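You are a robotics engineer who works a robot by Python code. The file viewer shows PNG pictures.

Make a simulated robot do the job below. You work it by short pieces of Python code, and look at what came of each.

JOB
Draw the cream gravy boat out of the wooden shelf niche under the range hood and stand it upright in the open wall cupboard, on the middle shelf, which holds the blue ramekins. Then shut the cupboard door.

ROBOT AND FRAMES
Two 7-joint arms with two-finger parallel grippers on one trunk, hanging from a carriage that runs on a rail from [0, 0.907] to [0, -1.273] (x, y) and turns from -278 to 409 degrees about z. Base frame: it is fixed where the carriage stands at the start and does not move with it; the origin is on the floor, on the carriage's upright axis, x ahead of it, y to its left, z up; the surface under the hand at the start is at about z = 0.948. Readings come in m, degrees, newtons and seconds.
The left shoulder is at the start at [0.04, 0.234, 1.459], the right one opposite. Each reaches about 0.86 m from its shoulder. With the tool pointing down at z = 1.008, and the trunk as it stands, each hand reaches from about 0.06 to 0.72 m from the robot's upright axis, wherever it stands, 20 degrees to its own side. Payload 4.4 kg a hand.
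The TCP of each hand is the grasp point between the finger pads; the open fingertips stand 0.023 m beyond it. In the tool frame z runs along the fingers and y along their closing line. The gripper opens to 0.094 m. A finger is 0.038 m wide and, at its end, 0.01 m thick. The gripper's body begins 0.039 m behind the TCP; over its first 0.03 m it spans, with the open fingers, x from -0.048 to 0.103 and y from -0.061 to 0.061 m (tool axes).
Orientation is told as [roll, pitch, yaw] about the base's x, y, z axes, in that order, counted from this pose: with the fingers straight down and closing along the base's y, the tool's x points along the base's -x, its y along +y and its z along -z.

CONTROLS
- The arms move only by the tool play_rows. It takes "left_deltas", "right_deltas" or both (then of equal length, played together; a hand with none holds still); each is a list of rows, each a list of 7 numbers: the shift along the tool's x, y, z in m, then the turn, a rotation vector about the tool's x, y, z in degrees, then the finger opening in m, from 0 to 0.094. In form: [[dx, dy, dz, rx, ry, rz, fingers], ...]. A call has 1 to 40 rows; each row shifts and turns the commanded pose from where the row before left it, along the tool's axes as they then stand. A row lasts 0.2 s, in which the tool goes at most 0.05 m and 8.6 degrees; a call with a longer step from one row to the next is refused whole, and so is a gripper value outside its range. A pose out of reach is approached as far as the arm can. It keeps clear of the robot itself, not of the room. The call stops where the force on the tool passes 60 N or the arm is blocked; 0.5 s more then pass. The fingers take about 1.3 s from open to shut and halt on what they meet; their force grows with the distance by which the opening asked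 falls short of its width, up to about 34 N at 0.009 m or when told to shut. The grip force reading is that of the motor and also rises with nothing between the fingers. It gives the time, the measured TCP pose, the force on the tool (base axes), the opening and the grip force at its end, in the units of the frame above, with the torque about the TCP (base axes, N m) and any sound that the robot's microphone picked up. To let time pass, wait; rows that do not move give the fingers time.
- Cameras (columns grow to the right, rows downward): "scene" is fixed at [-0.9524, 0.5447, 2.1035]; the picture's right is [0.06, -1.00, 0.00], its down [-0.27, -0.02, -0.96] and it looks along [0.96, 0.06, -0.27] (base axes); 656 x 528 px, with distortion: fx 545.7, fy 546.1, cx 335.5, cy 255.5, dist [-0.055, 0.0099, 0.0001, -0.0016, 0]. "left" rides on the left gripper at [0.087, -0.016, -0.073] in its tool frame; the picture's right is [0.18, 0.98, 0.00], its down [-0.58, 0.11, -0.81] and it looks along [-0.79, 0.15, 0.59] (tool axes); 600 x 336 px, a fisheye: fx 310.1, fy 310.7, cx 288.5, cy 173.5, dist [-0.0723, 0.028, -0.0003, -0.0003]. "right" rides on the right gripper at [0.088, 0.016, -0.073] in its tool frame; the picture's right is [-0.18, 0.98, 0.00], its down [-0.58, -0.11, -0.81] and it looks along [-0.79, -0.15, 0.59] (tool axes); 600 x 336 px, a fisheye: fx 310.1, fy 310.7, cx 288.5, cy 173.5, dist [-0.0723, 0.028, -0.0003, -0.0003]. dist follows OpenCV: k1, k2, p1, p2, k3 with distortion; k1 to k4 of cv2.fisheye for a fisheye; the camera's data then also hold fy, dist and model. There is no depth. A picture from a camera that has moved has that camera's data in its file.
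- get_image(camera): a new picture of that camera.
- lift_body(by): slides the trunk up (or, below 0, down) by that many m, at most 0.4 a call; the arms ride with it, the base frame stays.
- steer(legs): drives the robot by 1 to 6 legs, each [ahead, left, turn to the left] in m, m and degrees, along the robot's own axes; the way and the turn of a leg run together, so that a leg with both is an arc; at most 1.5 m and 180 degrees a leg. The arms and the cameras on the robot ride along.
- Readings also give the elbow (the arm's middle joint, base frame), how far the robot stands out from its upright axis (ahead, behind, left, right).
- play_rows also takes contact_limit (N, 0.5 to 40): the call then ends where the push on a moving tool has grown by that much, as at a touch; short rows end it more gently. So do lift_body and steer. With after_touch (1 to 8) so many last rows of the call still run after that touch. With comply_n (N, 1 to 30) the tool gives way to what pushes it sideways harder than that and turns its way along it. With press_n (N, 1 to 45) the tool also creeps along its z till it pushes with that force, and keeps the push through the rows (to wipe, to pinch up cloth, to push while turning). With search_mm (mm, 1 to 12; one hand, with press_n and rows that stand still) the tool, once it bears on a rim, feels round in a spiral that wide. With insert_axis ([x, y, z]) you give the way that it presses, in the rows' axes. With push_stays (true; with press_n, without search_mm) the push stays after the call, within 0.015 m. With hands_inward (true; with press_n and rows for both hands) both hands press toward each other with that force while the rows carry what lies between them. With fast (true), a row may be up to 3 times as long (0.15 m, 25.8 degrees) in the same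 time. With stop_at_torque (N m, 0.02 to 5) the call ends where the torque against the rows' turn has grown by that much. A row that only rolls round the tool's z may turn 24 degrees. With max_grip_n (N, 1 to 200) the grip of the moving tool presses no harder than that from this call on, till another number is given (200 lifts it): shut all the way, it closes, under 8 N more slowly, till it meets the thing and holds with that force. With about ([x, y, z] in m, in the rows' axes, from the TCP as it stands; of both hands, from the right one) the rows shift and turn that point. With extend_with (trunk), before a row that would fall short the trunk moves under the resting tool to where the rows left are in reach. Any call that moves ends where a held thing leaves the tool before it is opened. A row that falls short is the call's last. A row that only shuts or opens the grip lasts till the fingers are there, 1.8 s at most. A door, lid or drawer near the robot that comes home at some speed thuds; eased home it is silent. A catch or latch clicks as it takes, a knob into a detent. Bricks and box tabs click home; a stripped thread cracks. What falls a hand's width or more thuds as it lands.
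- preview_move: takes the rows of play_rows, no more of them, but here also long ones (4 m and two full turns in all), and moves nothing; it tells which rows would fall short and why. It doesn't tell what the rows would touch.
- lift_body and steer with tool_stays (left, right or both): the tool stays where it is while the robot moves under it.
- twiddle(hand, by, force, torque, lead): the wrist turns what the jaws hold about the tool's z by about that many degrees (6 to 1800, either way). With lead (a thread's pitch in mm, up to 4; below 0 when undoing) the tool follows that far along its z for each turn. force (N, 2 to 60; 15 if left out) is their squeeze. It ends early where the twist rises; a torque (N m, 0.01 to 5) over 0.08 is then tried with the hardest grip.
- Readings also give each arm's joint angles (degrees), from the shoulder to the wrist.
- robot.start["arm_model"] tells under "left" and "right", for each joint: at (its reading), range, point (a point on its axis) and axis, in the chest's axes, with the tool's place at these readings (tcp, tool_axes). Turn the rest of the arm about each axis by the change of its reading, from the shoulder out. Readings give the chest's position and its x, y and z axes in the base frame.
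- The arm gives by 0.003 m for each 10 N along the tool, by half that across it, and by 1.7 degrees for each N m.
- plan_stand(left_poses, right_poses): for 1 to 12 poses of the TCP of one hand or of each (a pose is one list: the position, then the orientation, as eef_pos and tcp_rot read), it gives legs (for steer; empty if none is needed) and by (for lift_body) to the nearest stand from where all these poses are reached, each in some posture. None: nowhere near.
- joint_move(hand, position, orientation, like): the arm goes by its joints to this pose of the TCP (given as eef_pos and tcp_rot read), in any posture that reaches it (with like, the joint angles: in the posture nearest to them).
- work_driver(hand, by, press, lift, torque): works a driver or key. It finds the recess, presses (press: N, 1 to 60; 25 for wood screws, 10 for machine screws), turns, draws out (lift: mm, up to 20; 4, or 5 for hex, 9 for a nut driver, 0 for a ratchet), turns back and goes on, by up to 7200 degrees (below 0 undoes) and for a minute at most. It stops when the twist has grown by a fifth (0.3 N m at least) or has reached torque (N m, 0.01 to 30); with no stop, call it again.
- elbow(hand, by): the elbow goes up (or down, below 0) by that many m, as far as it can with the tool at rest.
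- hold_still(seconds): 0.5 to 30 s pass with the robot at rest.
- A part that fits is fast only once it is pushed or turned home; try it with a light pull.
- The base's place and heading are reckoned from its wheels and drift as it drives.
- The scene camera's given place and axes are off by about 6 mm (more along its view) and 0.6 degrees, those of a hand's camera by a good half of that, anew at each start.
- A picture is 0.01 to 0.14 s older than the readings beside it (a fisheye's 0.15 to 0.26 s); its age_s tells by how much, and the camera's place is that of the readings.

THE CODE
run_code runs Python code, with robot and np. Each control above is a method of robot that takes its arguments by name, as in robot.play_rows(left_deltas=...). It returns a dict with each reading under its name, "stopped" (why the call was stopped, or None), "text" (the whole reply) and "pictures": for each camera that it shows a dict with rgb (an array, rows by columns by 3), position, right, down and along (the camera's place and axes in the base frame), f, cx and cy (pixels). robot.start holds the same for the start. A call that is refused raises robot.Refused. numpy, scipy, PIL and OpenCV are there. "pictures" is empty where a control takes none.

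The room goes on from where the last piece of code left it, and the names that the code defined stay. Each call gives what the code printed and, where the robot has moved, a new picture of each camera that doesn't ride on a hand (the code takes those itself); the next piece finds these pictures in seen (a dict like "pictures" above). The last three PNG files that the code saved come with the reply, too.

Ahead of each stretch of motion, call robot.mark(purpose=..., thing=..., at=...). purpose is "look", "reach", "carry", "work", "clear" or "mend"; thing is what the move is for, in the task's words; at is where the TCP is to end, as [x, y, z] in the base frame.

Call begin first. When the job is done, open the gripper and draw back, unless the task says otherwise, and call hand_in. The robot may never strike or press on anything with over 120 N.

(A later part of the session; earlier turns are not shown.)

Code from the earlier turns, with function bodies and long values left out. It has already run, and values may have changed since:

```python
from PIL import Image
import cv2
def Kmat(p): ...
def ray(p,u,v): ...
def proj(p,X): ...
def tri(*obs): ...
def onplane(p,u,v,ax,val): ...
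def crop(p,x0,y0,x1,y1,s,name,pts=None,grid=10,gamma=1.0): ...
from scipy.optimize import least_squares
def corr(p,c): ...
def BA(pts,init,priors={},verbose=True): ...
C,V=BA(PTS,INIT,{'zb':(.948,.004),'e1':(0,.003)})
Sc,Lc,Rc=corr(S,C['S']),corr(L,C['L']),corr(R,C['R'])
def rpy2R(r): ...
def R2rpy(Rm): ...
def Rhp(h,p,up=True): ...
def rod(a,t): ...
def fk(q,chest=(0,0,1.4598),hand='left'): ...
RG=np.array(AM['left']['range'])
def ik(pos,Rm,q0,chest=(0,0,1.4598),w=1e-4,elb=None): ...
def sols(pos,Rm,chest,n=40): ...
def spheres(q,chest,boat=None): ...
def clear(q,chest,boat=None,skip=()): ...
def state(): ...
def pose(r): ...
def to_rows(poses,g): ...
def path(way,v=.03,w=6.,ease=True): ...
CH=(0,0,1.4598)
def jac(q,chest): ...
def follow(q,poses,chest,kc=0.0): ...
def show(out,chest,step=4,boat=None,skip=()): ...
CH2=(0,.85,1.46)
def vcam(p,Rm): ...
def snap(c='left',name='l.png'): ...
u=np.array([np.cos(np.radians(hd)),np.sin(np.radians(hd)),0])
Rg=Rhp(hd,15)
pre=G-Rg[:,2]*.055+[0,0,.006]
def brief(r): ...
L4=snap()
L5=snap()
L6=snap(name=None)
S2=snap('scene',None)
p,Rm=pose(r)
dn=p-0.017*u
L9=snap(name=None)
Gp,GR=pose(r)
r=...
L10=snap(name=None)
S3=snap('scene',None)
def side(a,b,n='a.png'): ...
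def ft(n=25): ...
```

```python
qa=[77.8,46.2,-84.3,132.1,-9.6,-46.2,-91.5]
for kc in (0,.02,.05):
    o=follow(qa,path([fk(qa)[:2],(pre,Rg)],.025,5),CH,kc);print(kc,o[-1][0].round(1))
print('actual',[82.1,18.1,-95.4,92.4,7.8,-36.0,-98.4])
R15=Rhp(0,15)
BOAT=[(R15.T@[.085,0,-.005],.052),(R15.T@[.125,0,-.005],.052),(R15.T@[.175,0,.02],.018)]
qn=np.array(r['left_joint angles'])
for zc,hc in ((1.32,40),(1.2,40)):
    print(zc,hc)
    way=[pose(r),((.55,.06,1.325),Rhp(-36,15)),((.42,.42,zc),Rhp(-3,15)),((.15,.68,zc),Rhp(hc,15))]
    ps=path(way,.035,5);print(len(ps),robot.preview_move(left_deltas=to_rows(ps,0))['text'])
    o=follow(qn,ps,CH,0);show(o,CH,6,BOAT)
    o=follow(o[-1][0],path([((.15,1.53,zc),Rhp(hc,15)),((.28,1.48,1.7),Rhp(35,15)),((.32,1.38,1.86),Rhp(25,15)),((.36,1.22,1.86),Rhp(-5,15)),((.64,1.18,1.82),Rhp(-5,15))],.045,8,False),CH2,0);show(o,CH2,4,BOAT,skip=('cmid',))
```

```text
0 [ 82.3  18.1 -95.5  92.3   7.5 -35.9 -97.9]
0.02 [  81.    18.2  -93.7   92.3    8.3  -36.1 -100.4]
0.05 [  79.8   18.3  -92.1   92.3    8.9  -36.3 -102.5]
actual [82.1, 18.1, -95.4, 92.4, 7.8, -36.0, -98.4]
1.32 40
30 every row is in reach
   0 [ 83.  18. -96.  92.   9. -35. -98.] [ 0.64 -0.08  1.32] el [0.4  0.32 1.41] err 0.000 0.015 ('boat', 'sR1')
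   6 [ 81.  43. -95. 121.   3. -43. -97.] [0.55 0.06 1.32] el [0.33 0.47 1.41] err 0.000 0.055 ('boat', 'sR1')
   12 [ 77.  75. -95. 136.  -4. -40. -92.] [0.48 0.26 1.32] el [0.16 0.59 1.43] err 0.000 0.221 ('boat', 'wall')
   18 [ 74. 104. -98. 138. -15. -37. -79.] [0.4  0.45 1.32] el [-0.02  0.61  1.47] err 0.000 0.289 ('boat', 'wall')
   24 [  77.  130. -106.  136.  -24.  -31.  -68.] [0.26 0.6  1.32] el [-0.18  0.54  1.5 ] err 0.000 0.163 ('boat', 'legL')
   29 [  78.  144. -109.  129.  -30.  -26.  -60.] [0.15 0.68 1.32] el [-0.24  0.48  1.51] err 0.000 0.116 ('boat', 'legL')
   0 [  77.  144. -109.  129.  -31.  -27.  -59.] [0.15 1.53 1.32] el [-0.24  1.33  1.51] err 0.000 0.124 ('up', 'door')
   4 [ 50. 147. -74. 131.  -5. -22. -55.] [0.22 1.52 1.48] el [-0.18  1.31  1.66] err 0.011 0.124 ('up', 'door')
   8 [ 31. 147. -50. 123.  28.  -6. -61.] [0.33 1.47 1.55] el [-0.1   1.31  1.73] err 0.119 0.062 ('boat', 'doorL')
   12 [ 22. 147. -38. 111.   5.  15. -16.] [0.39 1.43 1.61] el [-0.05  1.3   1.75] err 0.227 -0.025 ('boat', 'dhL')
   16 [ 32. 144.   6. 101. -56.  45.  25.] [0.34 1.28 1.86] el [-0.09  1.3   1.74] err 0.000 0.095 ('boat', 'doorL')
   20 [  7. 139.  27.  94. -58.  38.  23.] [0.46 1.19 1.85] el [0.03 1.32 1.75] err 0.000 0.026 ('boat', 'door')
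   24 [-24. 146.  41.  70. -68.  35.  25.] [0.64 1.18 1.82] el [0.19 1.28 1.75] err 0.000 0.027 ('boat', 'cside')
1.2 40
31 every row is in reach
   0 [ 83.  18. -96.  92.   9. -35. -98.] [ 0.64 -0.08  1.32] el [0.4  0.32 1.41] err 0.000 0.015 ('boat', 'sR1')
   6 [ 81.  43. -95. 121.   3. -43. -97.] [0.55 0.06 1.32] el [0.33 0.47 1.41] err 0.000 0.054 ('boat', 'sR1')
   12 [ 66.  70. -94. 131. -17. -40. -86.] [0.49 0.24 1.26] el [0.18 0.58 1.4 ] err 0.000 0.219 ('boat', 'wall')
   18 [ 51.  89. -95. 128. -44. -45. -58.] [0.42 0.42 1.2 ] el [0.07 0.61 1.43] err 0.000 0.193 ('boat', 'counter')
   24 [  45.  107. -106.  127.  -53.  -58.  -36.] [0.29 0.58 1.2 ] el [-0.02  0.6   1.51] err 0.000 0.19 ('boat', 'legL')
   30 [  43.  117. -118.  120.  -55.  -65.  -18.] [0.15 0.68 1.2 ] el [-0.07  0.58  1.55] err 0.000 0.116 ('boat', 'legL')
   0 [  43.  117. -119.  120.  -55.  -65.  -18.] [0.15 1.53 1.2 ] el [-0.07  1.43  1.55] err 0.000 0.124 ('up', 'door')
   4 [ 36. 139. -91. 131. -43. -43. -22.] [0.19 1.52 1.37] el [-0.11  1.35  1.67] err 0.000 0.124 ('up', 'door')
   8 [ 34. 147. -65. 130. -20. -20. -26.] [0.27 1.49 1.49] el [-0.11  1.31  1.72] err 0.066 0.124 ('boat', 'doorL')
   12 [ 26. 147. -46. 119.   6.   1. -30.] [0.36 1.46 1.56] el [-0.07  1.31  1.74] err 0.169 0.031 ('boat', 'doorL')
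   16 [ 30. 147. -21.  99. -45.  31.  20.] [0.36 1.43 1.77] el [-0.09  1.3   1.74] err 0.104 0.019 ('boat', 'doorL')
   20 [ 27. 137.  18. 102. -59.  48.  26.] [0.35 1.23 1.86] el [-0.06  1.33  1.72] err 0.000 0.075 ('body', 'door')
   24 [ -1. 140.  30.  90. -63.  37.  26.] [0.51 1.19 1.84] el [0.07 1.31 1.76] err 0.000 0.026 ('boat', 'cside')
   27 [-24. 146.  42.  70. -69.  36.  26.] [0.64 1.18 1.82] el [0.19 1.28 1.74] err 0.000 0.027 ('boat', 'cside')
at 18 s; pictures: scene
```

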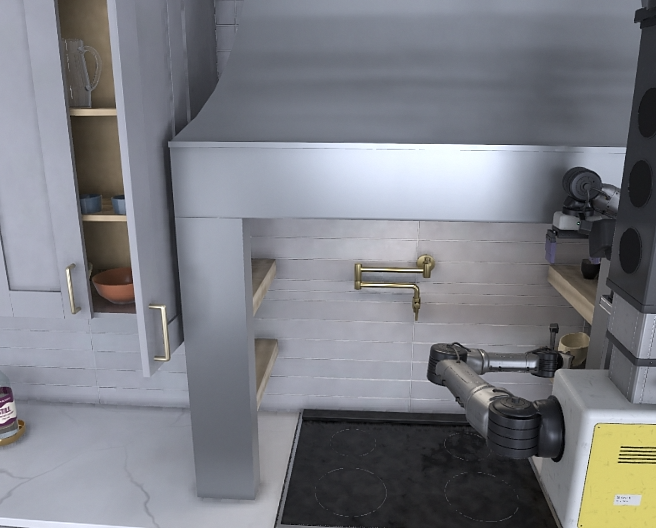

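```python
def W(x,y,z,h,p=15): return (np.array([x,y,z]),Rhp(h,p))
def summ(o,ch,boat=BOAT,skip=(),i0=0):
    Q=np.array([q for q,e in o]);m=np.minimum(Q-RG[:,0],RG[:,1]-Q).min(0)
    print('   margin',m.round(0),'min|q6|',np.abs(Q[:,5]).min().round(0),'maxstep',np.abs(np.diff(Q,axis=0)).max().round(0),'err %.3f'%max(e for q,e in o),min(clear(q,ch,boat,skip) for q in Q[i0:]))
for mids in ([W(.43,.38,1.45,-3),W(.2,.6,1.65,35),W(.03,.6,1.87,55)],[W(.45,.36,1.56,-3),W(.2,.56,1.7,35),W(.03,.55,1.87,55)]):
    way=[pose(r),W(.55,.07,1.335,-35)]+mids
    ps=path(way,.035,5);print(len(ps),robot.preview_move(left_deltas=to_rows(ps,0))['text'])
    o=follow(qn,ps,CH,0);show(o,CH,5,BOAT);summ(o,CH,i0=8)
    e=(way[-1][0]+[0,.85,0],way[-1][1])
    o=follow(o[-1][0],path([e,W(.22,1.33,1.87,25),W(.38,1.21,1.85,-5),W(.64,1.18,1.82,-5)],.045,8,False),CH2,0);show(o,CH2,3,BOAT,skip=('cmid',));summ(o,CH2,skip=('cmid',))
```

```text
38 left hand would fall short: row 18 (row 18: joint 4 at its end (1 is at the shoulder); short by 0.023 m and 3.0 degrees; another posture of the arm reaches the last pose; with extend_with the robot looks for a place from which the rows are in reach)
   0 [ 83.  18. -96.  92.   9. -35. -98.] [ 0.64 -0.08  1.32] el [0.4  0.32 1.41] err 0.000 0.015 ('boat', 'sR1')
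   5 [ 82.  38. -95. 116.   5. -43. -97.] [0.57 0.03 1.33] el [0.35 0.44 1.41] err 0.000 0.039 ('boat', 'sR1')
   10 [ 85.  64. -95. 135.   7. -46. -97.] [0.5  0.19 1.36] el [0.23 0.56 1.44] err 0.000 0.197 ('boat', 'sR1')
   15 [  95.   88.  -93.  142.   23.  -47. -106.] [0.45 0.34 1.43] el [0.08 0.61 1.46] err 0.000 0.241 ('boat', 'wall')
   20 [ 102.  109.  -80.  143.   48.  -54. -123.] [0.37 0.47 1.5 ] el [-0.05  0.6   1.45] err 0.000 0.189 ('cam', 'hood')
   25 [ 104.  121.  -60.  135.   68.  -66. -139.] [0.27 0.57 1.59] el [-0.13  0.57  1.43] err 0.000 0.178 ('boat', 'hood')
   30 [  95.  119.  -27.  123.   75.  -91. -145.] [0.15 0.6  1.71] el [-0.13  0.57  1.47] err 0.000 0.119 ('boat', 'hood')
   35 [  66.  128.    8.  101.   79. -100. -152.] [0.05 0.6  1.84] el [-0.16  0.53  1.58] err 0.000 0.213 ('boat', 'hood')
   37 [  62.  132.   11.   95.   80. -100. -154.] [0.03 0.6  1.87] el [-0.17  0.51  1.61] err 0.000 0.236 ('boat', 'hood')
   margin [66. 15. 51.  0. 84. 15. 18.] min|q6| 35.0 maxstep 9.0 err 0.002 (np.float64(0.119), 'boat', 'hood')
   0 [  62.  132.   11.   95.   80. -100. -154.] [0.03 1.45 1.87] el [-0.17  1.36  1.61] err 0.000 0.124 ('up', 'door')
   3 [  51.  128.   18.  101.   90.  -93. -145.] [0.14 1.38 1.87] el [-0.13  1.37  1.63] err 0.000 0.124 ('up', 'door')
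   6 [  37.  126.   27.  103.   99.  -79. -142.] [0.25 1.31 1.87] el [-0.08  1.38  1.66] err 0.000 0.124 ('up', 'door')
   9 [  20.  127.   35.  104.  106.  -61. -144.] [0.34 1.22 1.86] el [-0.02  1.37  1.69] err 0.000 0.068 ('body', 'door')
   12 [   1.  132.   39.   95.  108.  -46. -149.] [0.47 1.19 1.84] el [0.06 1.35 1.72] err 0.000 0.032 ('boat', 'door')
   15 [ -19.  141.   44.   79.  105.  -39. -149.] [0.6  1.18 1.82] el [0.16 1.3  1.74] err 0.000 0.027 ('boat', 'cside')
   16 [ -26.  144.   48.   70.  105.  -39. -153.] [0.64 1.18 1.82] el [0.2  1.29 1.73] err 0.000 0.027 ('boat', 'cside')
   margin [40.  3. 99. 40. 56. 15. 18.] min|q6| 39.0 maxstep 8.0 err 0.000 (np.float64(0.027), 'boat', 'cside')
37 every row is in reach
   0 [ 83.  18. -96.  92.   9. -35. -98.] [ 0.64 -0.08  1.32] el [0.4  0.32 1.41] err 0.000 0.015 ('boat', 'sR1')
   5 [ 82.  38. -95. 116.   5. -43. -97.] [0.57 0.03 1.33] el [0.35 0.44 1.41] err 0.000 0.038 ('boat', 'sR1')
   10 [  90.   62.  -95.  134.   14.  -46. -100.] [0.51 0.18 1.39] el [0.24 0.55 1.46] err 0.000 0.194 ('boat', 'sR2')
   15 [ 109.   79.  -91.  138.   42.  -53. -114.] [0.48 0.3  1.51] el [0.14 0.6  1.49] err 0.000 0.169 ('cam', 'hood')
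   20 [ 122.   92.  -82.  136.   60.  -71. -127.] [0.4  0.42 1.6 ] el [0.05 0.61 1.47] err 0.000 0.087 ('cam', 'hood')
   25 [ 132.  102.  -68.  132.   68.  -91. -140.] [0.28 0.53 1.65] el [-0.    0.61  1.44] err 0.000 0.111 ('boat', 'hood')
   30 [ 138.   88.  -45.  122.   61. -115. -152.] [0.16 0.55 1.78] el [0.05 0.61 1.5 ] err 0.037 0.079 ('boat', 'hood')
   35 [ 170.   68.  -71.  104.   41. -115. -169.] [0.11 0.53 1.93] el [0.06 0.57 1.63] err 0.103 0.145 ('boat', 'hood')
   36 [ 170.   66.  -70.  102.   39. -115. -171.] [0.11 0.53 1.94] el [0.06 0.57 1.64] err 0.107 0.15 ('boat', 'hood')
   margin [ 0. 41. 51.  6. 95.  0.  1.] min|q6| 35.0 maxstep 15.0 err 0.107 (np.float64(0.072), 'boat', 'hood')
   0 [ 170.   66.  -70.  102.   39. -115. -171.] [0.11 1.38 1.94] el [0.06 1.42 1.64] err 0.106 0.124 ('up', 'door')
   3 [ 170.   68.  -78.  103.   64. -115. -150.] [0.19 1.35 1.89] el [0.06 1.42 1.63] err 0.039 0.124 ('up', 'door')
   6 [ 158.   67.  -75.  103.   78. -107. -143.] [0.27 1.29 1.87] el [0.1  1.42 1.63] err 0.000 0.12 ('body', 'door')
   9 [ 146.   63.  -76.  102.   85.  -87. -143.] [0.38 1.21 1.85] el [0.14 1.4  1.63] err 0.000 0.057 ('boat', 'door')
   12 [ 136.   55.  -80.   91.   79.  -73. -147.] [0.51 1.19 1.84] el [0.2  1.37 1.64] err 0.000 0.03 ('boat', 'cside')
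   15 [ 128.   43.  -83.   70.   75.  -62. -153.] [0.64 1.18 1.82] el [0.27 1.32 1.65] err 0.000 0.027 ('boat', 'cside')
   margin [ 0. 66. 64. 40. 79.  0.  1.] min|q6| 62.0 maxstep 10.0 err 0.106 (np.float64(0.027), 'boat', 'cside')
at 18 s; pictures: scene
```

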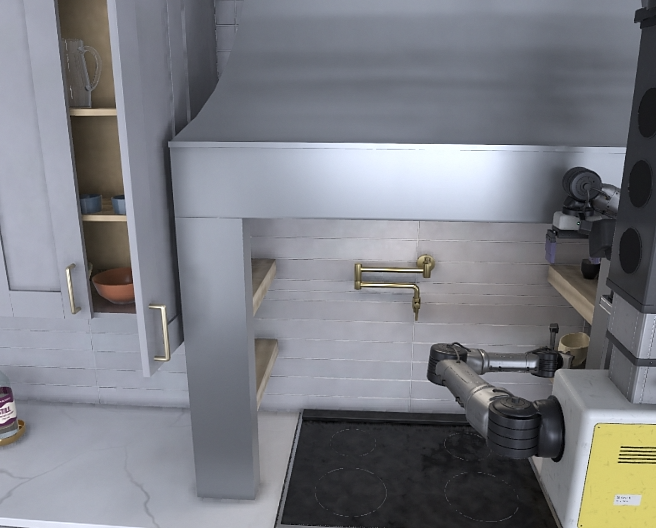

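```python
way=[pose(r),W(.56,.07,1.335,-35),W(.455,.40,1.43,-3),W(.22,.62,1.62,33),W(.03,.59,1.87,55)]
ps=path(way,.036,5);print(len(ps),robot.preview_move(left_deltas=to_rows(ps,0))['text'])
o=follow(qn,ps,CH,0);show(o,CH,4,BOAT);summ(o,CH,i0=8)
for yb in (.80,):
    ch=(0,yb,1.46);e=(way[-1][0]+[0,yb,0],way[-1][1])
    ps2=path([e,W(.22,1.32,1.9,40),W(.38,1.21,1.86,-3),W(.63,1.18,1.825,-3)],.045,8,False)
    o2=follow(o[-1][0],ps2,ch,0);show(o2,ch,3,BOAT,skip=('cmid',));summ(o2,ch,skip=('cmid',))
    for p,Rm in ps2[::2]: print(p.round(2),proj(vcam(p,Rm),[(.6,1.1,1.772),(.6,1.26,1.772),(.85,1.1,1.772),(.85,1.26,1.772)]).round(0).tolist())
```

```text
38 every row is in reach
   0 [ 83.  18. -96.  92.   9. -35. -98.] [ 0.64 -0.08  1.32] el [0.4  0.32 1.41] err 0.000 0.015 ('boat', 'sR1')
   4 [ 82.  33. -95. 111.   6. -41. -97.] [0.59 0.01 1.33] el [0.37 0.41 1.41] err 0.000 0.025 ('boat', 'sR1')
   8 [ 83.  55. -96. 127.   5. -43. -97.] [0.54 0.14 1.35] el [0.28 0.52 1.43] err 0.000 0.138 ('boat', 'sR1')
   12 [  88.   75.  -96.  135.   12.  -42. -100.] [0.5  0.27 1.38] el [0.16 0.59 1.45] err 0.000 0.199 ('boat', 'wall')
   16 [  95.   94.  -92.  138.   26.  -44. -109.] [0.46 0.4  1.43] el [0.05 0.61 1.46] err 0.000 0.235 ('boat', 'wall')
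   20 [  98.  111.  -82.  138.   45.  -48. -124.] [0.38 0.5  1.49] el [-0.06  0.6   1.45] err 0.000 0.2 ('cam', 'hood')
   24 [  98.  123.  -66.  133.   63.  -54. -138.] [0.3  0.59 1.55] el [-0.14  0.57  1.45] err 0.000 0.175 ('boat', 'legL')
   28 [  95.  127.  -44.  127.   74.  -70. -144.] [0.2  0.62 1.65] el [-0.17  0.55  1.46] err 0.000 0.137 ('boat', 'legL')
   32 [  81.  129.  -16.  115.   82.  -85. -147.] [0.11 0.61 1.76] el [-0.18  0.53  1.53] err 0.000 0.147 ('boat', 'hood')
   36 [  64.  136.    4.   98.   85.  -94. -152.] [0.04 0.59 1.86] el [-0.19  0.49  1.61] err 0.000 0.229 ('boat', 'hood')
   37 [  63.  136.    7.   96.   84.  -96. -153.] [0.03 0.59 1.87] el [-0.19  0.49  1.61] err 0.000 0.236 ('boat', 'hood')
   margin [72. 11. 51.  5. 79. 19. 19.] min|q6| 35.0 maxstep 7.0 err 0.000 (np.float64(0.124), 'boat', 'hood')
   0 [  62.  135.    8.   96.   83.  -98. -153.] [0.03 1.39 1.87] el [-0.18  1.3   1.61] err 0.000 0.127 ('up', 'door')
   3 [  45.  133.   17.   96.   85.  -91. -143.] [0.15 1.35 1.9 ] el [-0.12  1.3   1.67] err 0.000 0.127 ('up', 'door')
   6 [  31.  131.   26.   96.   93.  -80. -141.] [0.26 1.29 1.9 ] el [-0.07  1.31  1.69] err 0.000 0.091 ('wr', 'door')
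   9 [  22.  125.   34.   98.  103.  -67. -147.] [0.34 1.23 1.87] el [-0.02  1.33  1.68] err 0.000 0.066 ('wr', 'door')
   12 [   2.  127.   39.   92.  109.  -50. -156.] [0.46 1.19 1.85] el [0.05 1.32 1.7 ] err 0.000 0.036 ('boat', 'door')
   15 [ -17.  138.   42.   77.  108.  -40. -155.] [0.59 1.18 1.83] el [0.15 1.27 1.73] err 0.000 0.027 ('body', 'door')
   16 [ -24.  141.   45.   69.  109.  -39. -158.] [0.63 1.18 1.82] el [0.19 1.25 1.73] err 0.000 0.026 ('body', 'door')
   margin [ 42.   6. 102.  46.  55.  17.  14.] min|q6| 39.0 maxstep 8.0 err 0.000 (np.float64(0.026), 'body', 'door')
[0.03 1.39 1.87] [[605.0, 182.0], [569.0, 111.0], [612.0, 136.0], [582.0, 83.0]]
[0.11 1.36 1.89] [[580.0, 171.0], [536.0, 97.0], [590.0, 118.0], [554.0, 63.0]]
[0.19 1.33 1.9 ] [[551.0, 153.0], [493.0, 76.0], [562.0, 91.0], [517.0, 36.0]]
[0.26 1.29 1.9 ] [[502.0, 98.0], [418.0, 29.0], [504.0, 28.0], [443.0, -20.0]]
[0.31 1.25 1.88] [[441.0, 43.0], [329.0, -8.0], [430.0, -31.0], [353.0, -65.0]]
[0.37 1.21 1.86] [[375.0, 14.0], [230.0, -10.0], [348.0, -67.0], [255.0, -84.0]]
[0.46 1.19 1.85] [[363.0, 45.0], [179.0, 34.0], [323.0, -65.0], [212.0, -75.0]]
[0.54 1.18 1.84] [[382.0, 124.0], [147.0, 111.0], [336.0, -46.0], [205.0, -60.0]]
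[0.63 1.18 1.82] [[402.0, 252.0], [115.0, 241.0], [355.0, -15.0], [192.0, -34.0]]
at 18 s; pictures: scene
```

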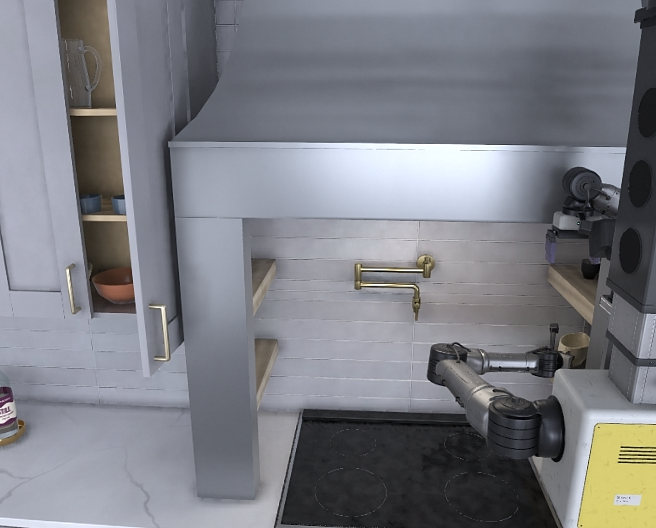

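```python
r=robot.hold_still(seconds=1.0);brief(r)
L11=snap(name=None)
def edges(p):
    g=p['rgb'].astype(float).mean(2);g=cv2.GaussianBlur(g,(0,0),1.0);out=[]
    def sub(a):
        d=np.abs(np.gradient(a));i=int(np.argmax(d[1:-1]))+1;return i+.5*(d[i-1]-d[i+1])/(d[i-1]-2*d[i]+d[i+1])
    out.append(205+sub(g[55,205:236]));out.append(345+sub(g[62,345:380]));out.append(370+sub(g[6,370:400]));out.append(12+sub(g[12:35,305]));out.append(50+sub(g[50:80,238]))
    return np.round(out,2)
for p in (L9,L10,L11): print(edges(p))
side(L10,L11)
```

```text
stopped None
clock 18.5
left_eef_pos [0.6387, -0.0824, 1.3234]
left_tcp_rot [0.4, 74.9, 140.9]
left_ft_force [0.6, 0.3, -3.8]
left_ft_torque [0.26, 0.34, -0.02]
left_opening 0.0132
left_grasp_force 33.7
left_joint angles [83.2, 17.8, -95.7, 91.7, 8.7, -35.4, -98.2]
left_elbow [0.4004, 0.3208, 1.4127]
robot x, y, heading [-0.0, -0.0018, -0.1]
chest position [-0.0002, -0.0002, 1.4595]
stands out [0.671, 0.094, 0.386, 0.299]
left_mean force [-0.3, 0.22, -4.01]
right_mean force [0.22, -0.07, -0.03]
[228.19 353.25 382.34  22.27  66.4 ]
[228.17 353.37 382.4   22.19  66.45]
[228.15 353.25 382.35  22.16  66.5 ]
at 19 s; pictures: scene, a.png
```

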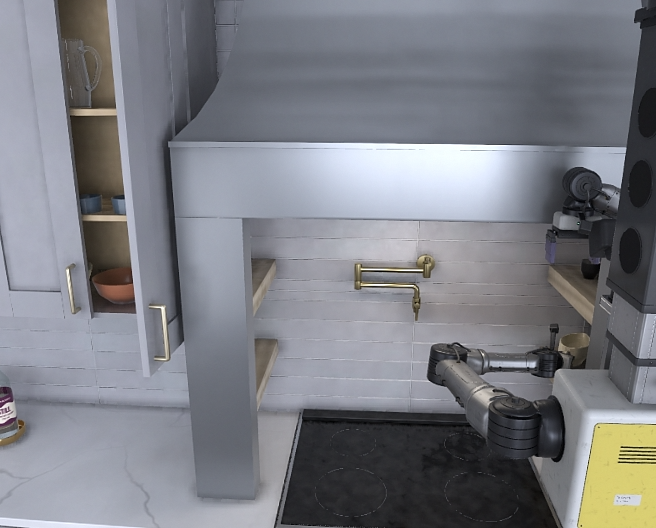

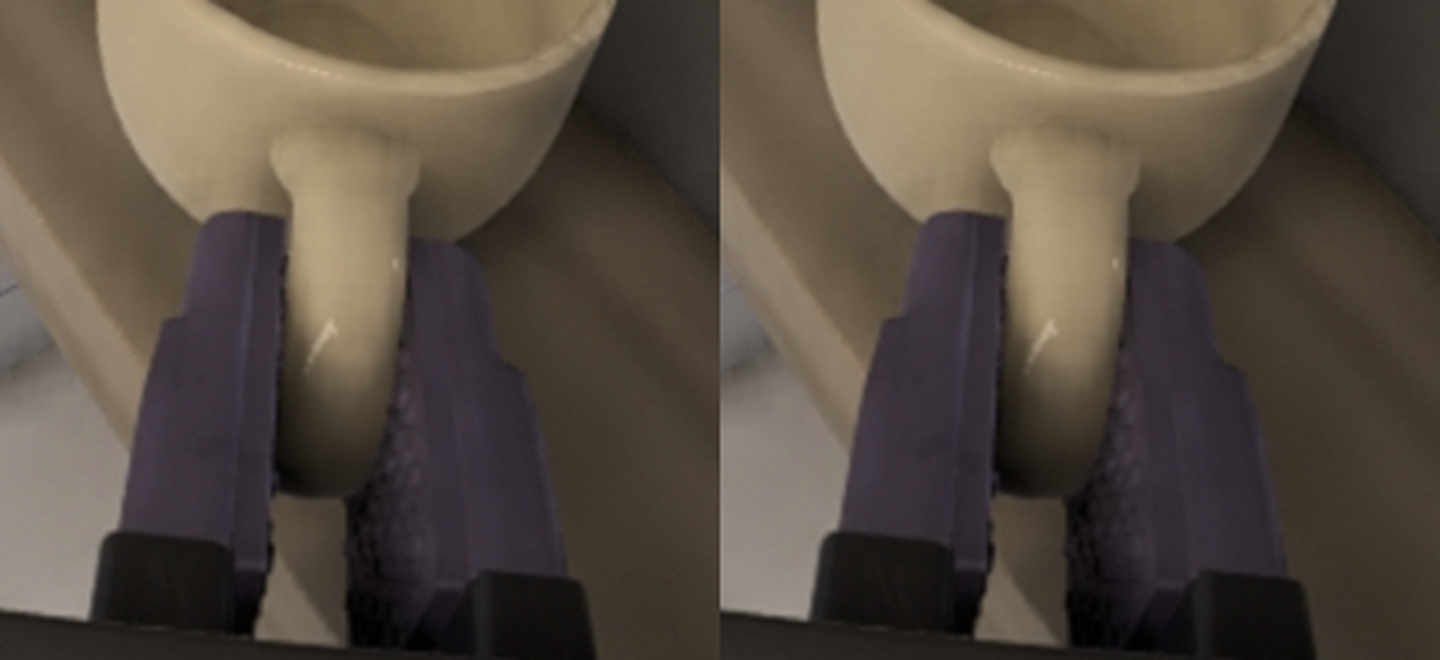

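```python
way=[pose(r),W(.56,.07,1.337,-35),W(.455,.40,1.43,-3),W(.22,.62,1.62,33),W(.03,.59,1.87,55)]
ps=path(way,.034,5);rows=to_rows(ps,0);pv=robot.preview_move(left_deltas=rows)['text'];print(len(rows),pv)
if pv.startswith('every') and len(rows)<=40:
    robot.mark(purpose='carry',thing='cream gravy boat',at=way[-1][0].tolist())
    r=robot.play_rows(left_deltas=rows);brief(r)
    L12=snap();print(edges(L12))
```

```text
39 every row is in reach
stopped None
clock 27.2
left_eef_pos [0.0277, 0.5887, 1.8693]
left_tcp_rot [0.8, 75.1, -124.0]
left_ft_force [-0.1, -0.3, -3.8]
left_ft_torque [-0.29, 0.22, -0.03]
left_opening 0.0132
left_grasp_force 34.0
left_joint angles [63.4, 137.0, 5.7, 96.7, 85.1, -95.3, -152.1]
left_elbow [-0.1945, 0.4903, 1.6131]
robot x, y, heading [-0.0, -0.0018, -0.1]
chest position [0.0005, -0.0003, 1.4594]
stands out [0.354, 0.277, 0.62, 0.3]
left joints allow a turn about the tool's z of [20.0, -330.0]
[228.31 353.4  382.42  21.31  66.37]
at 27 s; pictures: scene, l.png
```

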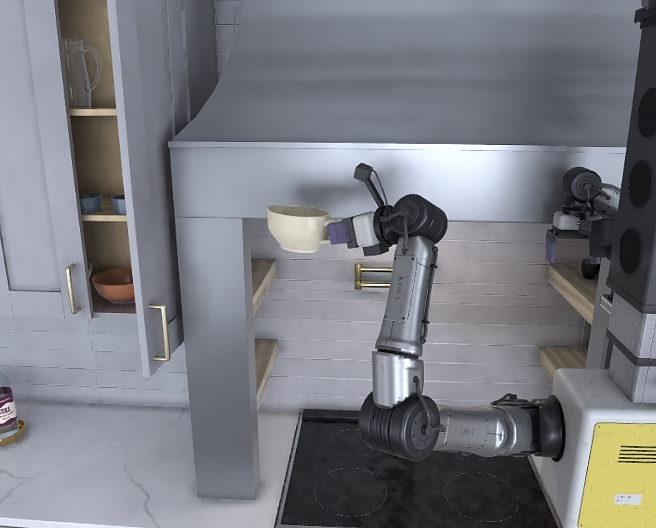

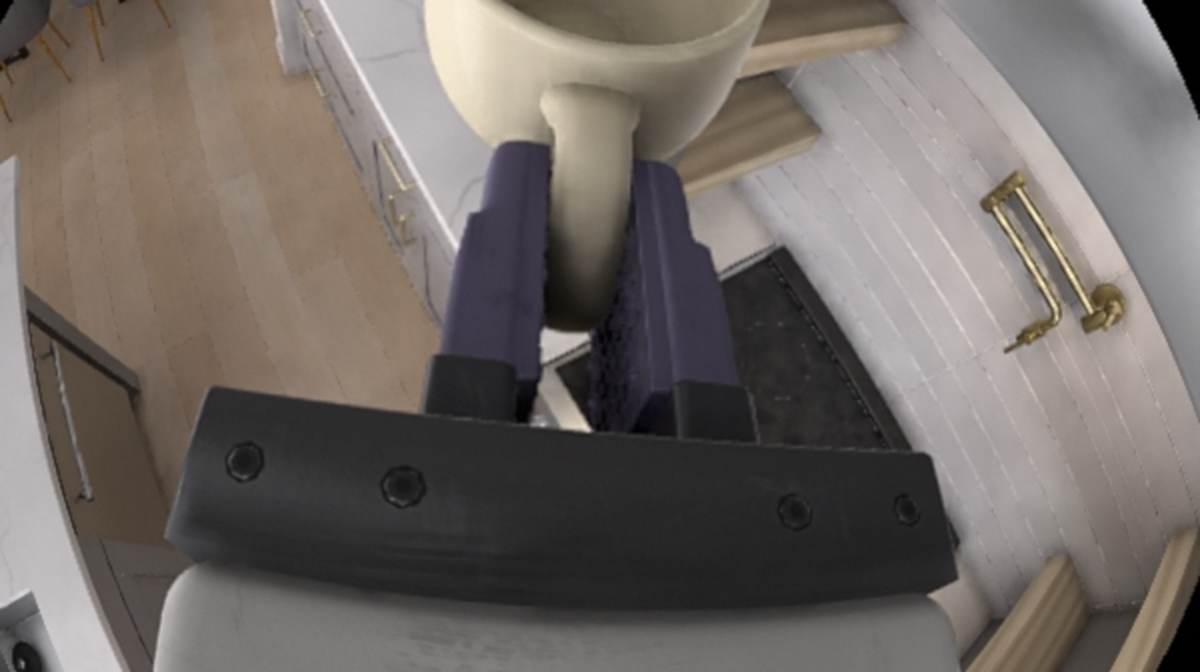

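```python
S4=snap('scene',None);S4c=corr(S4,C['S']);r4=r
p,Rm=pose(r);hv=Rm[:,2]*[1,1,0];hv/=np.linalg.norm(hv)
crop(S4c,255,155,455,275,6,'a.png',pts=[p,p+hv*.19+[0,0,.026],p+hv*.039+[0,0,.026],p+hv*.07-[0,0,.047],p+hv*.135-[0,0,.047]])
robot.mark(purpose='carry',thing='cream gravy boat',at=(p+[0,.81,0]).tolist())
r=robot.steer(legs=[[0,.81,0]]);brief(r);print(r['right_eef_pos'],r['chest axes'])
L13=snap();print(edges(L13));R13=snap('right','r.png')
```

```text
stopped None
clock 31.6
left_eef_pos [0.0314, 1.4095, 1.8668]
left_tcp_rot [0.8, 75.0, -124.5]
left_ft_force [0.2, -0.3, -4.1]
left_ft_torque [-0.36, 0.25, -0.01]
left_opening 0.0132
left_grasp_force 34.2
left_joint angles [63.4, 137.0, 5.6, 96.6, 85.1, -95.3, -152.2]
left_elbow [-0.1885, 1.3127, 1.6086]
robot x, y, heading [0.0013, 0.8196, -0.9]
chest position [0.0004, 0.8227, 1.4604]
stands out [0.354, 0.276, 0.62, 0.3]
[0.3044, 0.878, 1.7627] [[1.0, -0.0079, -0.0001], [0.0079, 1.0, -0.0004], [0.0001, 0.0004, 1.0]]
[228.25 371.27 381.76  20.97  66.36]
at 32 s; pictures: scene, a.png, l.png, r.png
```

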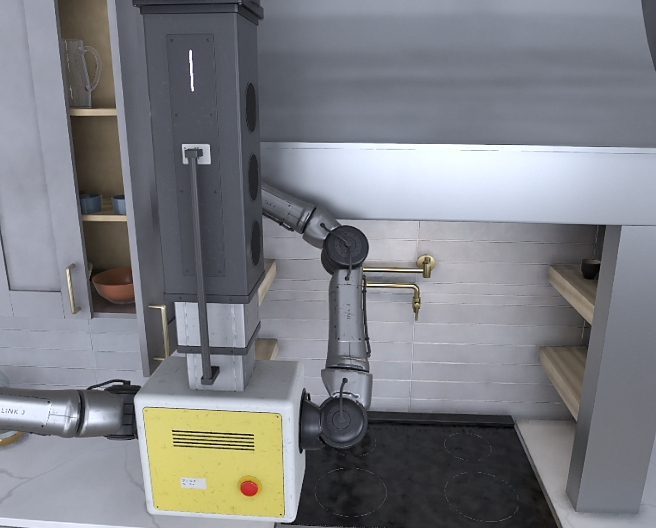

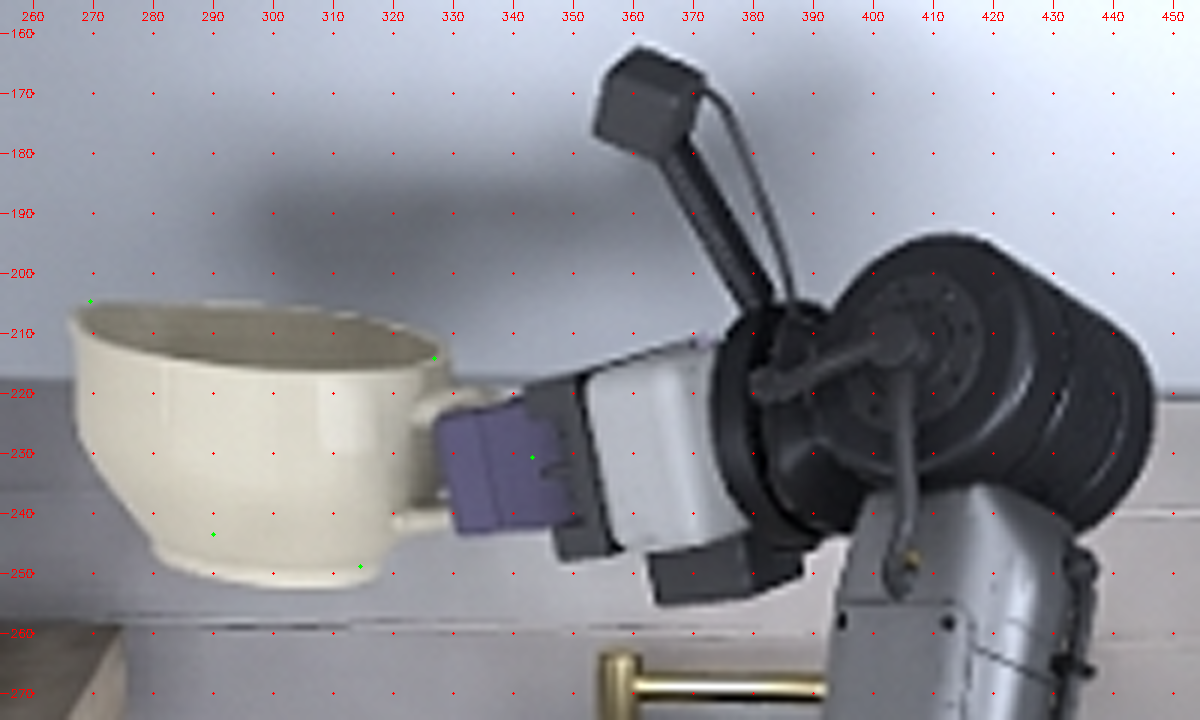

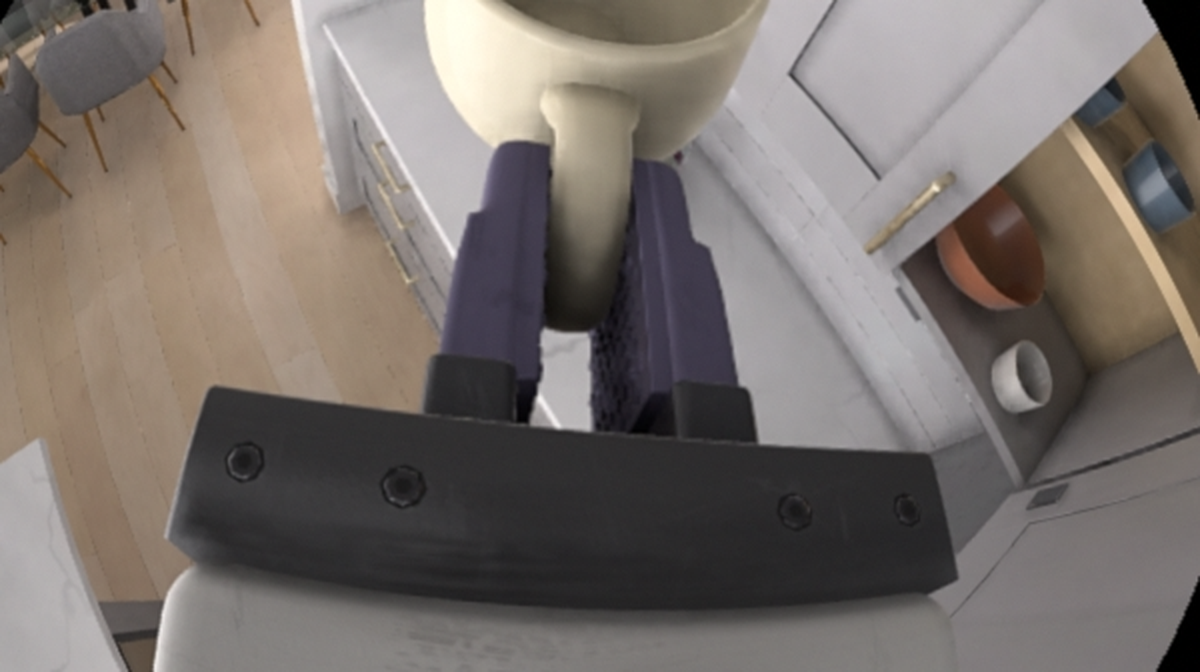

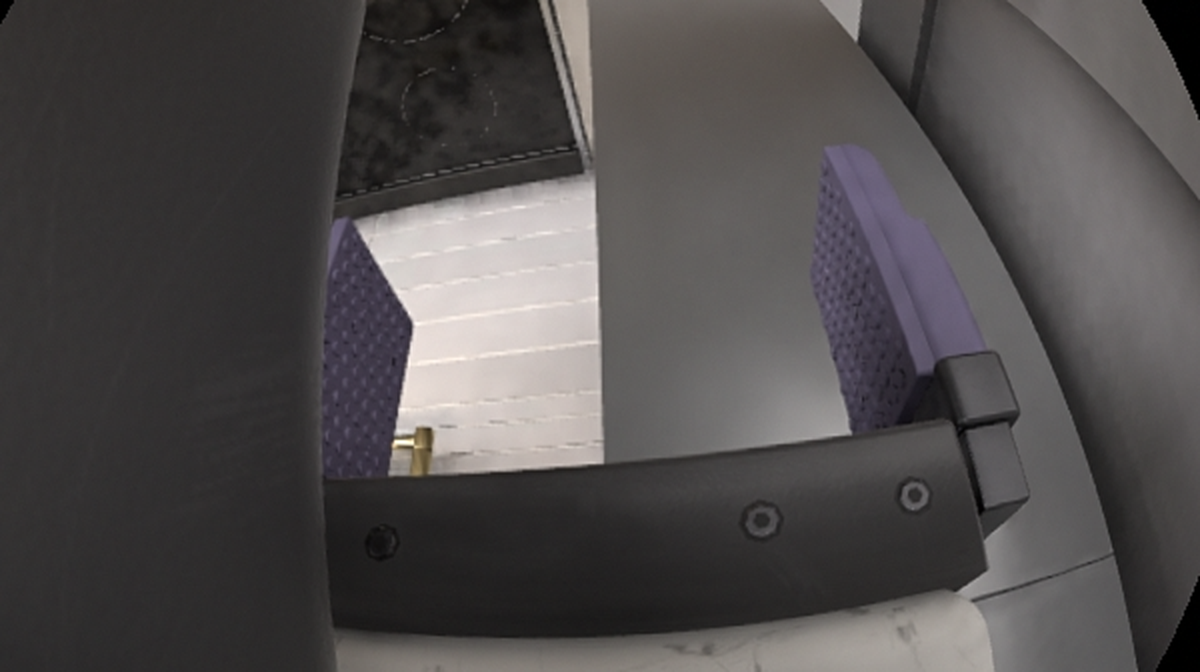

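```python
L13c=corr(L13,C['L']);r13=r
CH2=tuple(r['chest position'])
print(tri((Sc,91,318.5),(L13c,444,136)))
ps=path([pose(r),W(.19,1.33,1.885,40)],.032,5);rows=to_rows(ps,0);pv=robot.preview_move(left_deltas=rows)['text'];print(len(rows),pv)
o=follow(r['left_joint angles'],ps,CH2,0);summ(o,CH2)
if pv.startswith('every'):
    robot.mark(purpose='carry',thing='cream gravy boat',at=[.63,1.18,1.82])
    r=robot.play_rows(left_deltas=rows);brief(r)
    L14=snap();L14c=corr(L14,C['L']);print(edges(L14))
    mp=[(.595,y,1.772) for y in np.arange(1.06,1.41,.04)]+[(.5654,1.3975,1.446)]
    crop(L13c,420,0,600,270,5,'a.png',pts=mp,gamma=.7)
    crop(L14c,380,0,600,270,5,'b.png',pts=mp,gamma=.7)
```

```text
(array([0.5746, 1.3981, 1.4468]), [0.0053, 0.0053])
8 every row is in reach
   margin [107.  12. 127.  44.  74.  17.  20.] min|q6| 88.0 maxstep 4.0 err 0.000 (np.float64(0.124), 'up', 'door')
stopped None
clock 33.8
left_eef_pos [0.1893, 1.3304, 1.8874]
left_tcp_rot [-0.8, 74.9, -141.0]
left_ft_force [0.8, -0.6, -4.7]
left_ft_torque [-0.3, 0.37, 0.0]
left_opening 0.0132
left_grasp_force 34.7
left_joint angles [42.8, 133.5, 19.1, 99.7, 90.9, -87.5, -139.4]
left_elbow [-0.1129, 1.3244, 1.6757]
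robot x, y, heading [0.0013, 0.8199, -0.9]
chest position [0.0004, 0.8232, 1.4608]
stands out [0.354, 0.2, 0.581, 0.3]
left joints allow a turn about the tool's z of [30.0, -310.0]
[228.   374.95 381.85  20.97  66.29]
at 34 s; pictures: scene, l.png, a.png, b.png
```

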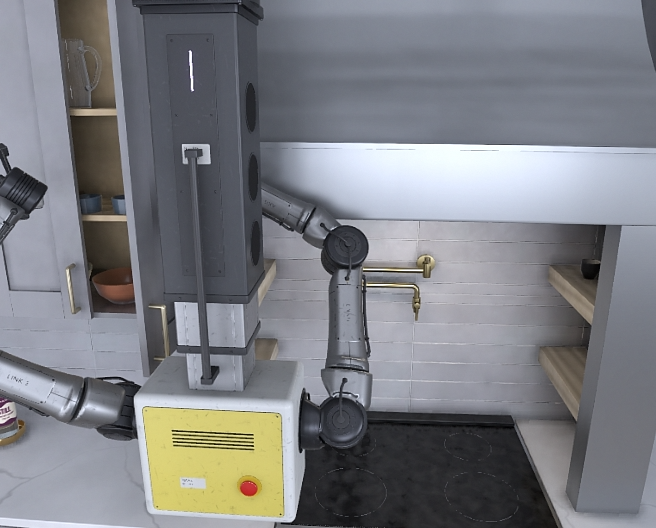

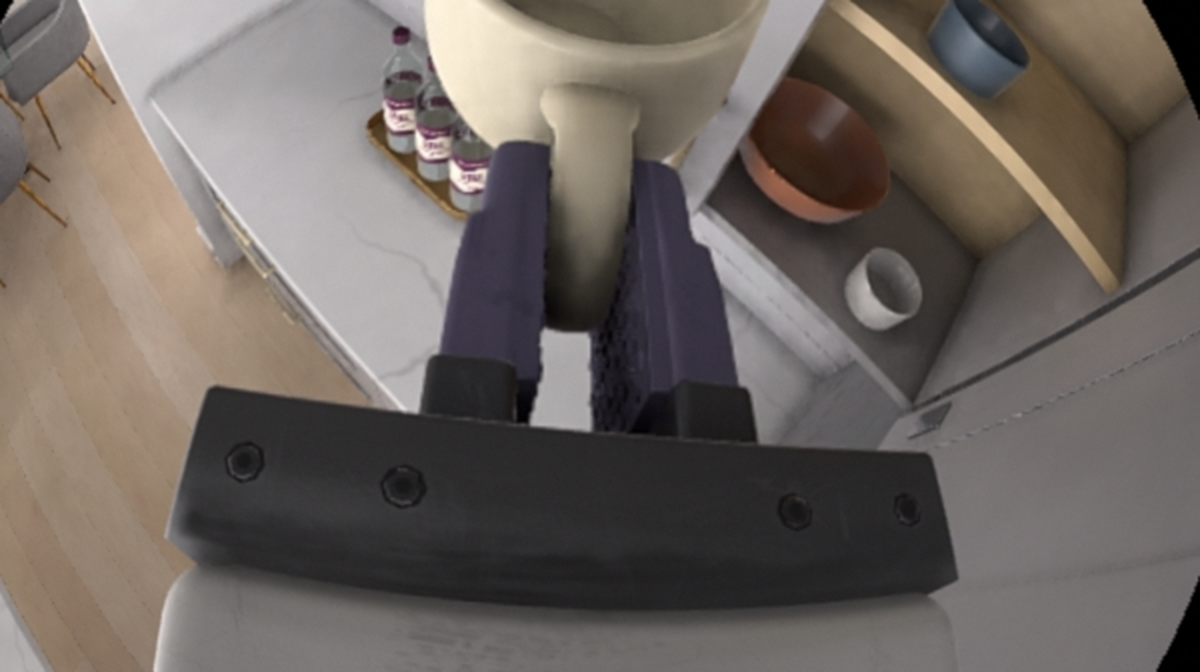

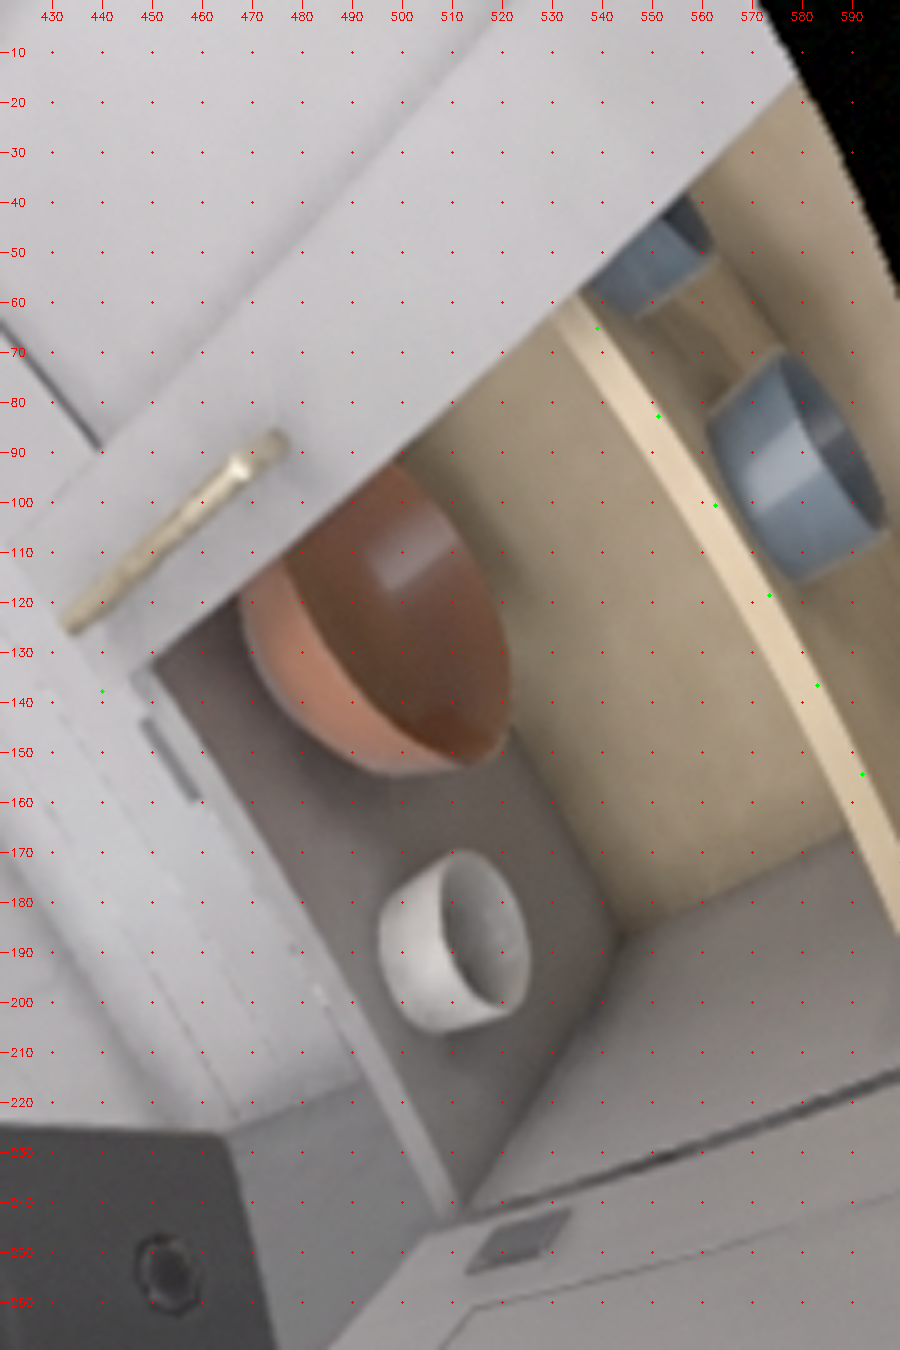

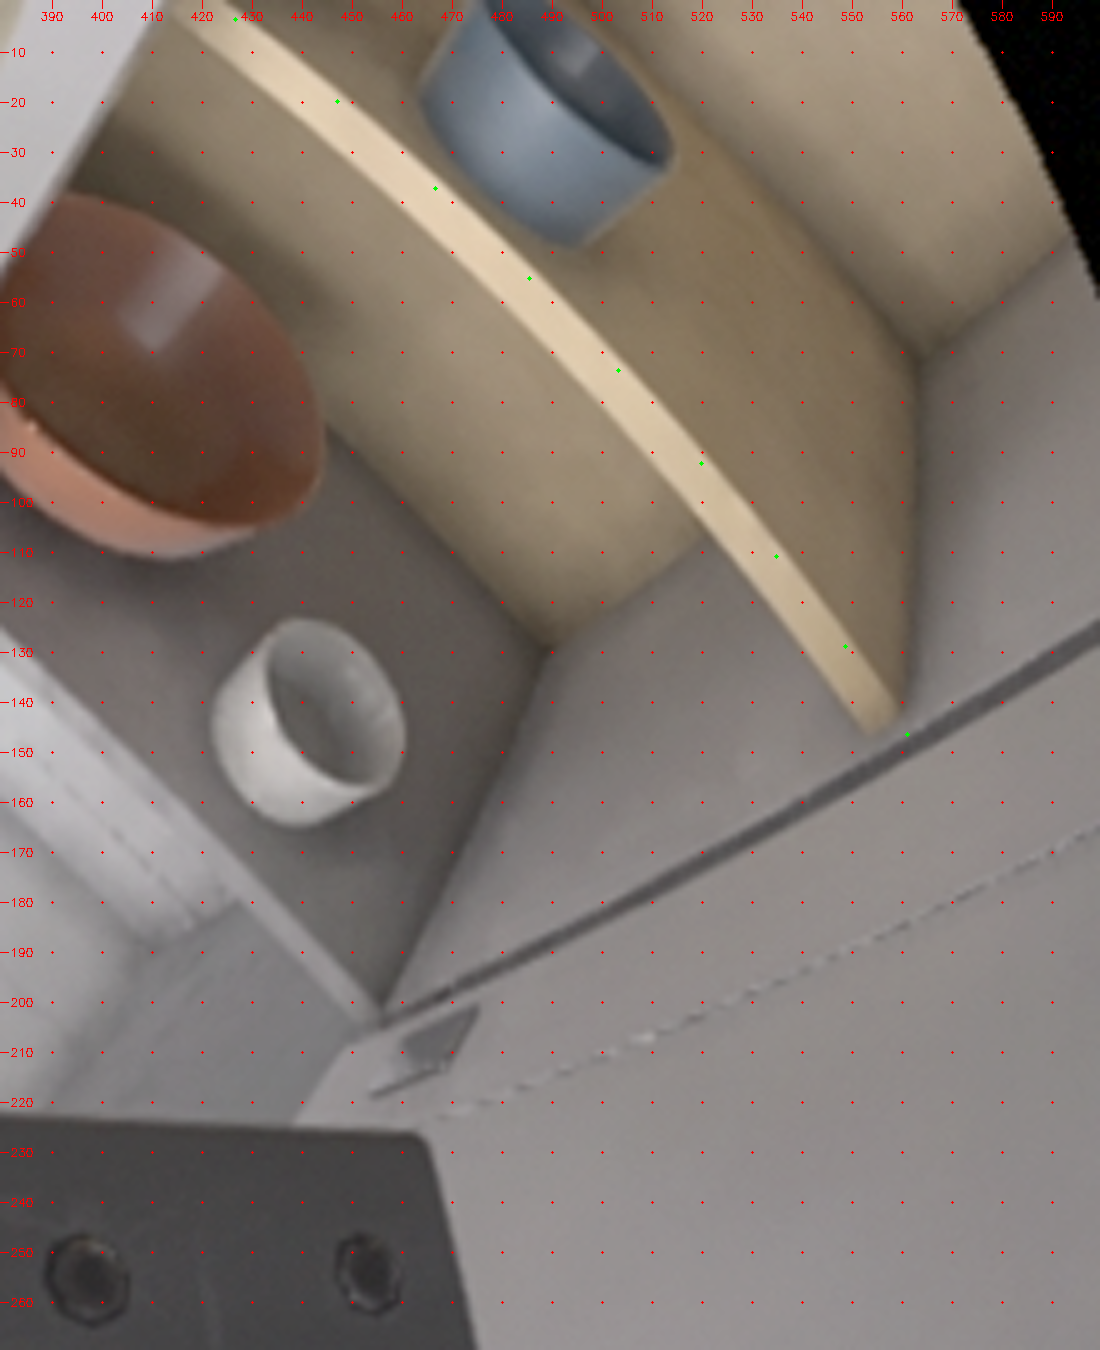

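```python
print('floor back',tri((L13c,544.5,187),(L14c,489,129.5)))
print('floor front',tri((L13c,512,241.5),(L14c,455.7,201.5)))
print('hinge',tri((L13c,533.8,241.5),(L14c,475.5,200.5)))
print('door bottom in',tri((L13c,505.5,246.5),(L14c,448.5,208.5)))
print('doorL corner',tri((L13c,445.5,135),(L14c,346,108)),tri((Sc,91,318.5),(L13c,445.5,135),(L14c,346,108)))
# shelf front edge from the 3 views
def edgefit(obs):
    def f(x):
        out=[]
        for p,u_,v_ in obs:
            o,d=ray(p,u_,v_);a=np.array([x[2],1,0]);n=np.cross(a,d);n/=np.linalg.norm(n);out.append(n@(np.array([x[0],1.25,x[1]])-o))
        return np.r_[out,x[2]*.1]
    s=least_squares(f,[.6,1.77,0]);return s.x,s.fun.round(4)
print(edgefit([(Sc,82,214.5),(Sc,126,214.5),(L13c,534.5,57),(L13c,562.5,99),(L13c,583,135.5),(L13c,598,166),(L14c,426,0.5),(L14c,470,37.5),(L14c,510,77.5),(L14c,540,113.5),(L14c,560,142)]))
for z in (1.77,):
    for n,uv in dict(frontR=(560,142.5),backR=(563.5,71.5),back2=(520,24),ramR=(495,48),ramL=(464,18)).items(): print(n,onplane(L14c,*uv,2,z))
print('ram rim R',tri((L13c,597,105.5),(L14c,514,32.5)),onplane(L14c,514,32.5,2,1.82),onplane(L13c,597,105.5,2,1.82),onplane(L13c,575,70,2,1.82))
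for cam,uv in [(L13c,(505.5,246.5)),(L13c,(486,269)),(L14c,(448.5,208.5)),(L14c,(438.5,223.5))]: print(onplane(cam,*uv,2,1.446))
print(onplane(Sc,143,376.5,2,1.446),onplane(Sc,150,376.5,2,1.446),onplane(Sc,183,340.5,2,1.446),onplane(Lc,552,148,2,1.446))
```

```text
floor back (array([0.8955, 1.0588, 1.4544]), [0.003, 0.003])
floor front (array([0.5932, 1.0613, 1.4581]), [0.0018, 0.0018])
hinge (array([0.5485, 1.0682, 1.5599]), [0.0016, 0.0016])
door bottom in (array([0.5688, 1.0656, 1.4502]), [0.0022, 0.0022])
doorL corner (array([0.5465, 1.3933, 1.4831]), [0.0009, 0.0009]) (array([0.5759, 1.3981, 1.4479]), [0.0068, 0.0082, 0.0016])
(array([0.6125, 1.7679, 0.0003]), array([-0.0011,  0.0008,  0.0012, -0.0001, -0.0006, -0.    , -0.0004, -0.0003,  0.0005,  0.0005, -0.0005,  0.    ]))
frontR [0.6055 1.0616 1.77  ]
backR [0.9041 1.0573 1.77  ]
back2 [0.8882 1.2165 1.77  ]
ramR [0.6516 1.25   1.77  ]
ramL [0.6549 1.3223 1.77  ]
ram rim R (array([0.6431, 1.2455, 1.8226]), [0.0004, 0.0004]) [0.6515 1.2447 1.82  ] [0.6533 1.243  1.82  ] [0.6501 1.3259 1.82  ]
[0.5727 1.061  1.446 ]
[0.4713 1.069  1.446 ]
[0.573  1.0657 1.446 ]
[0.5227 1.0693 1.446 ]
[0.2176 1.088  1.446 ] [0.2191 1.0707 1.446 ] [0.4311 1.0577 1.446 ] [0.3988 1.0624 1.446 ]
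at 34 s; pictures: none, as the robot has not moved
```

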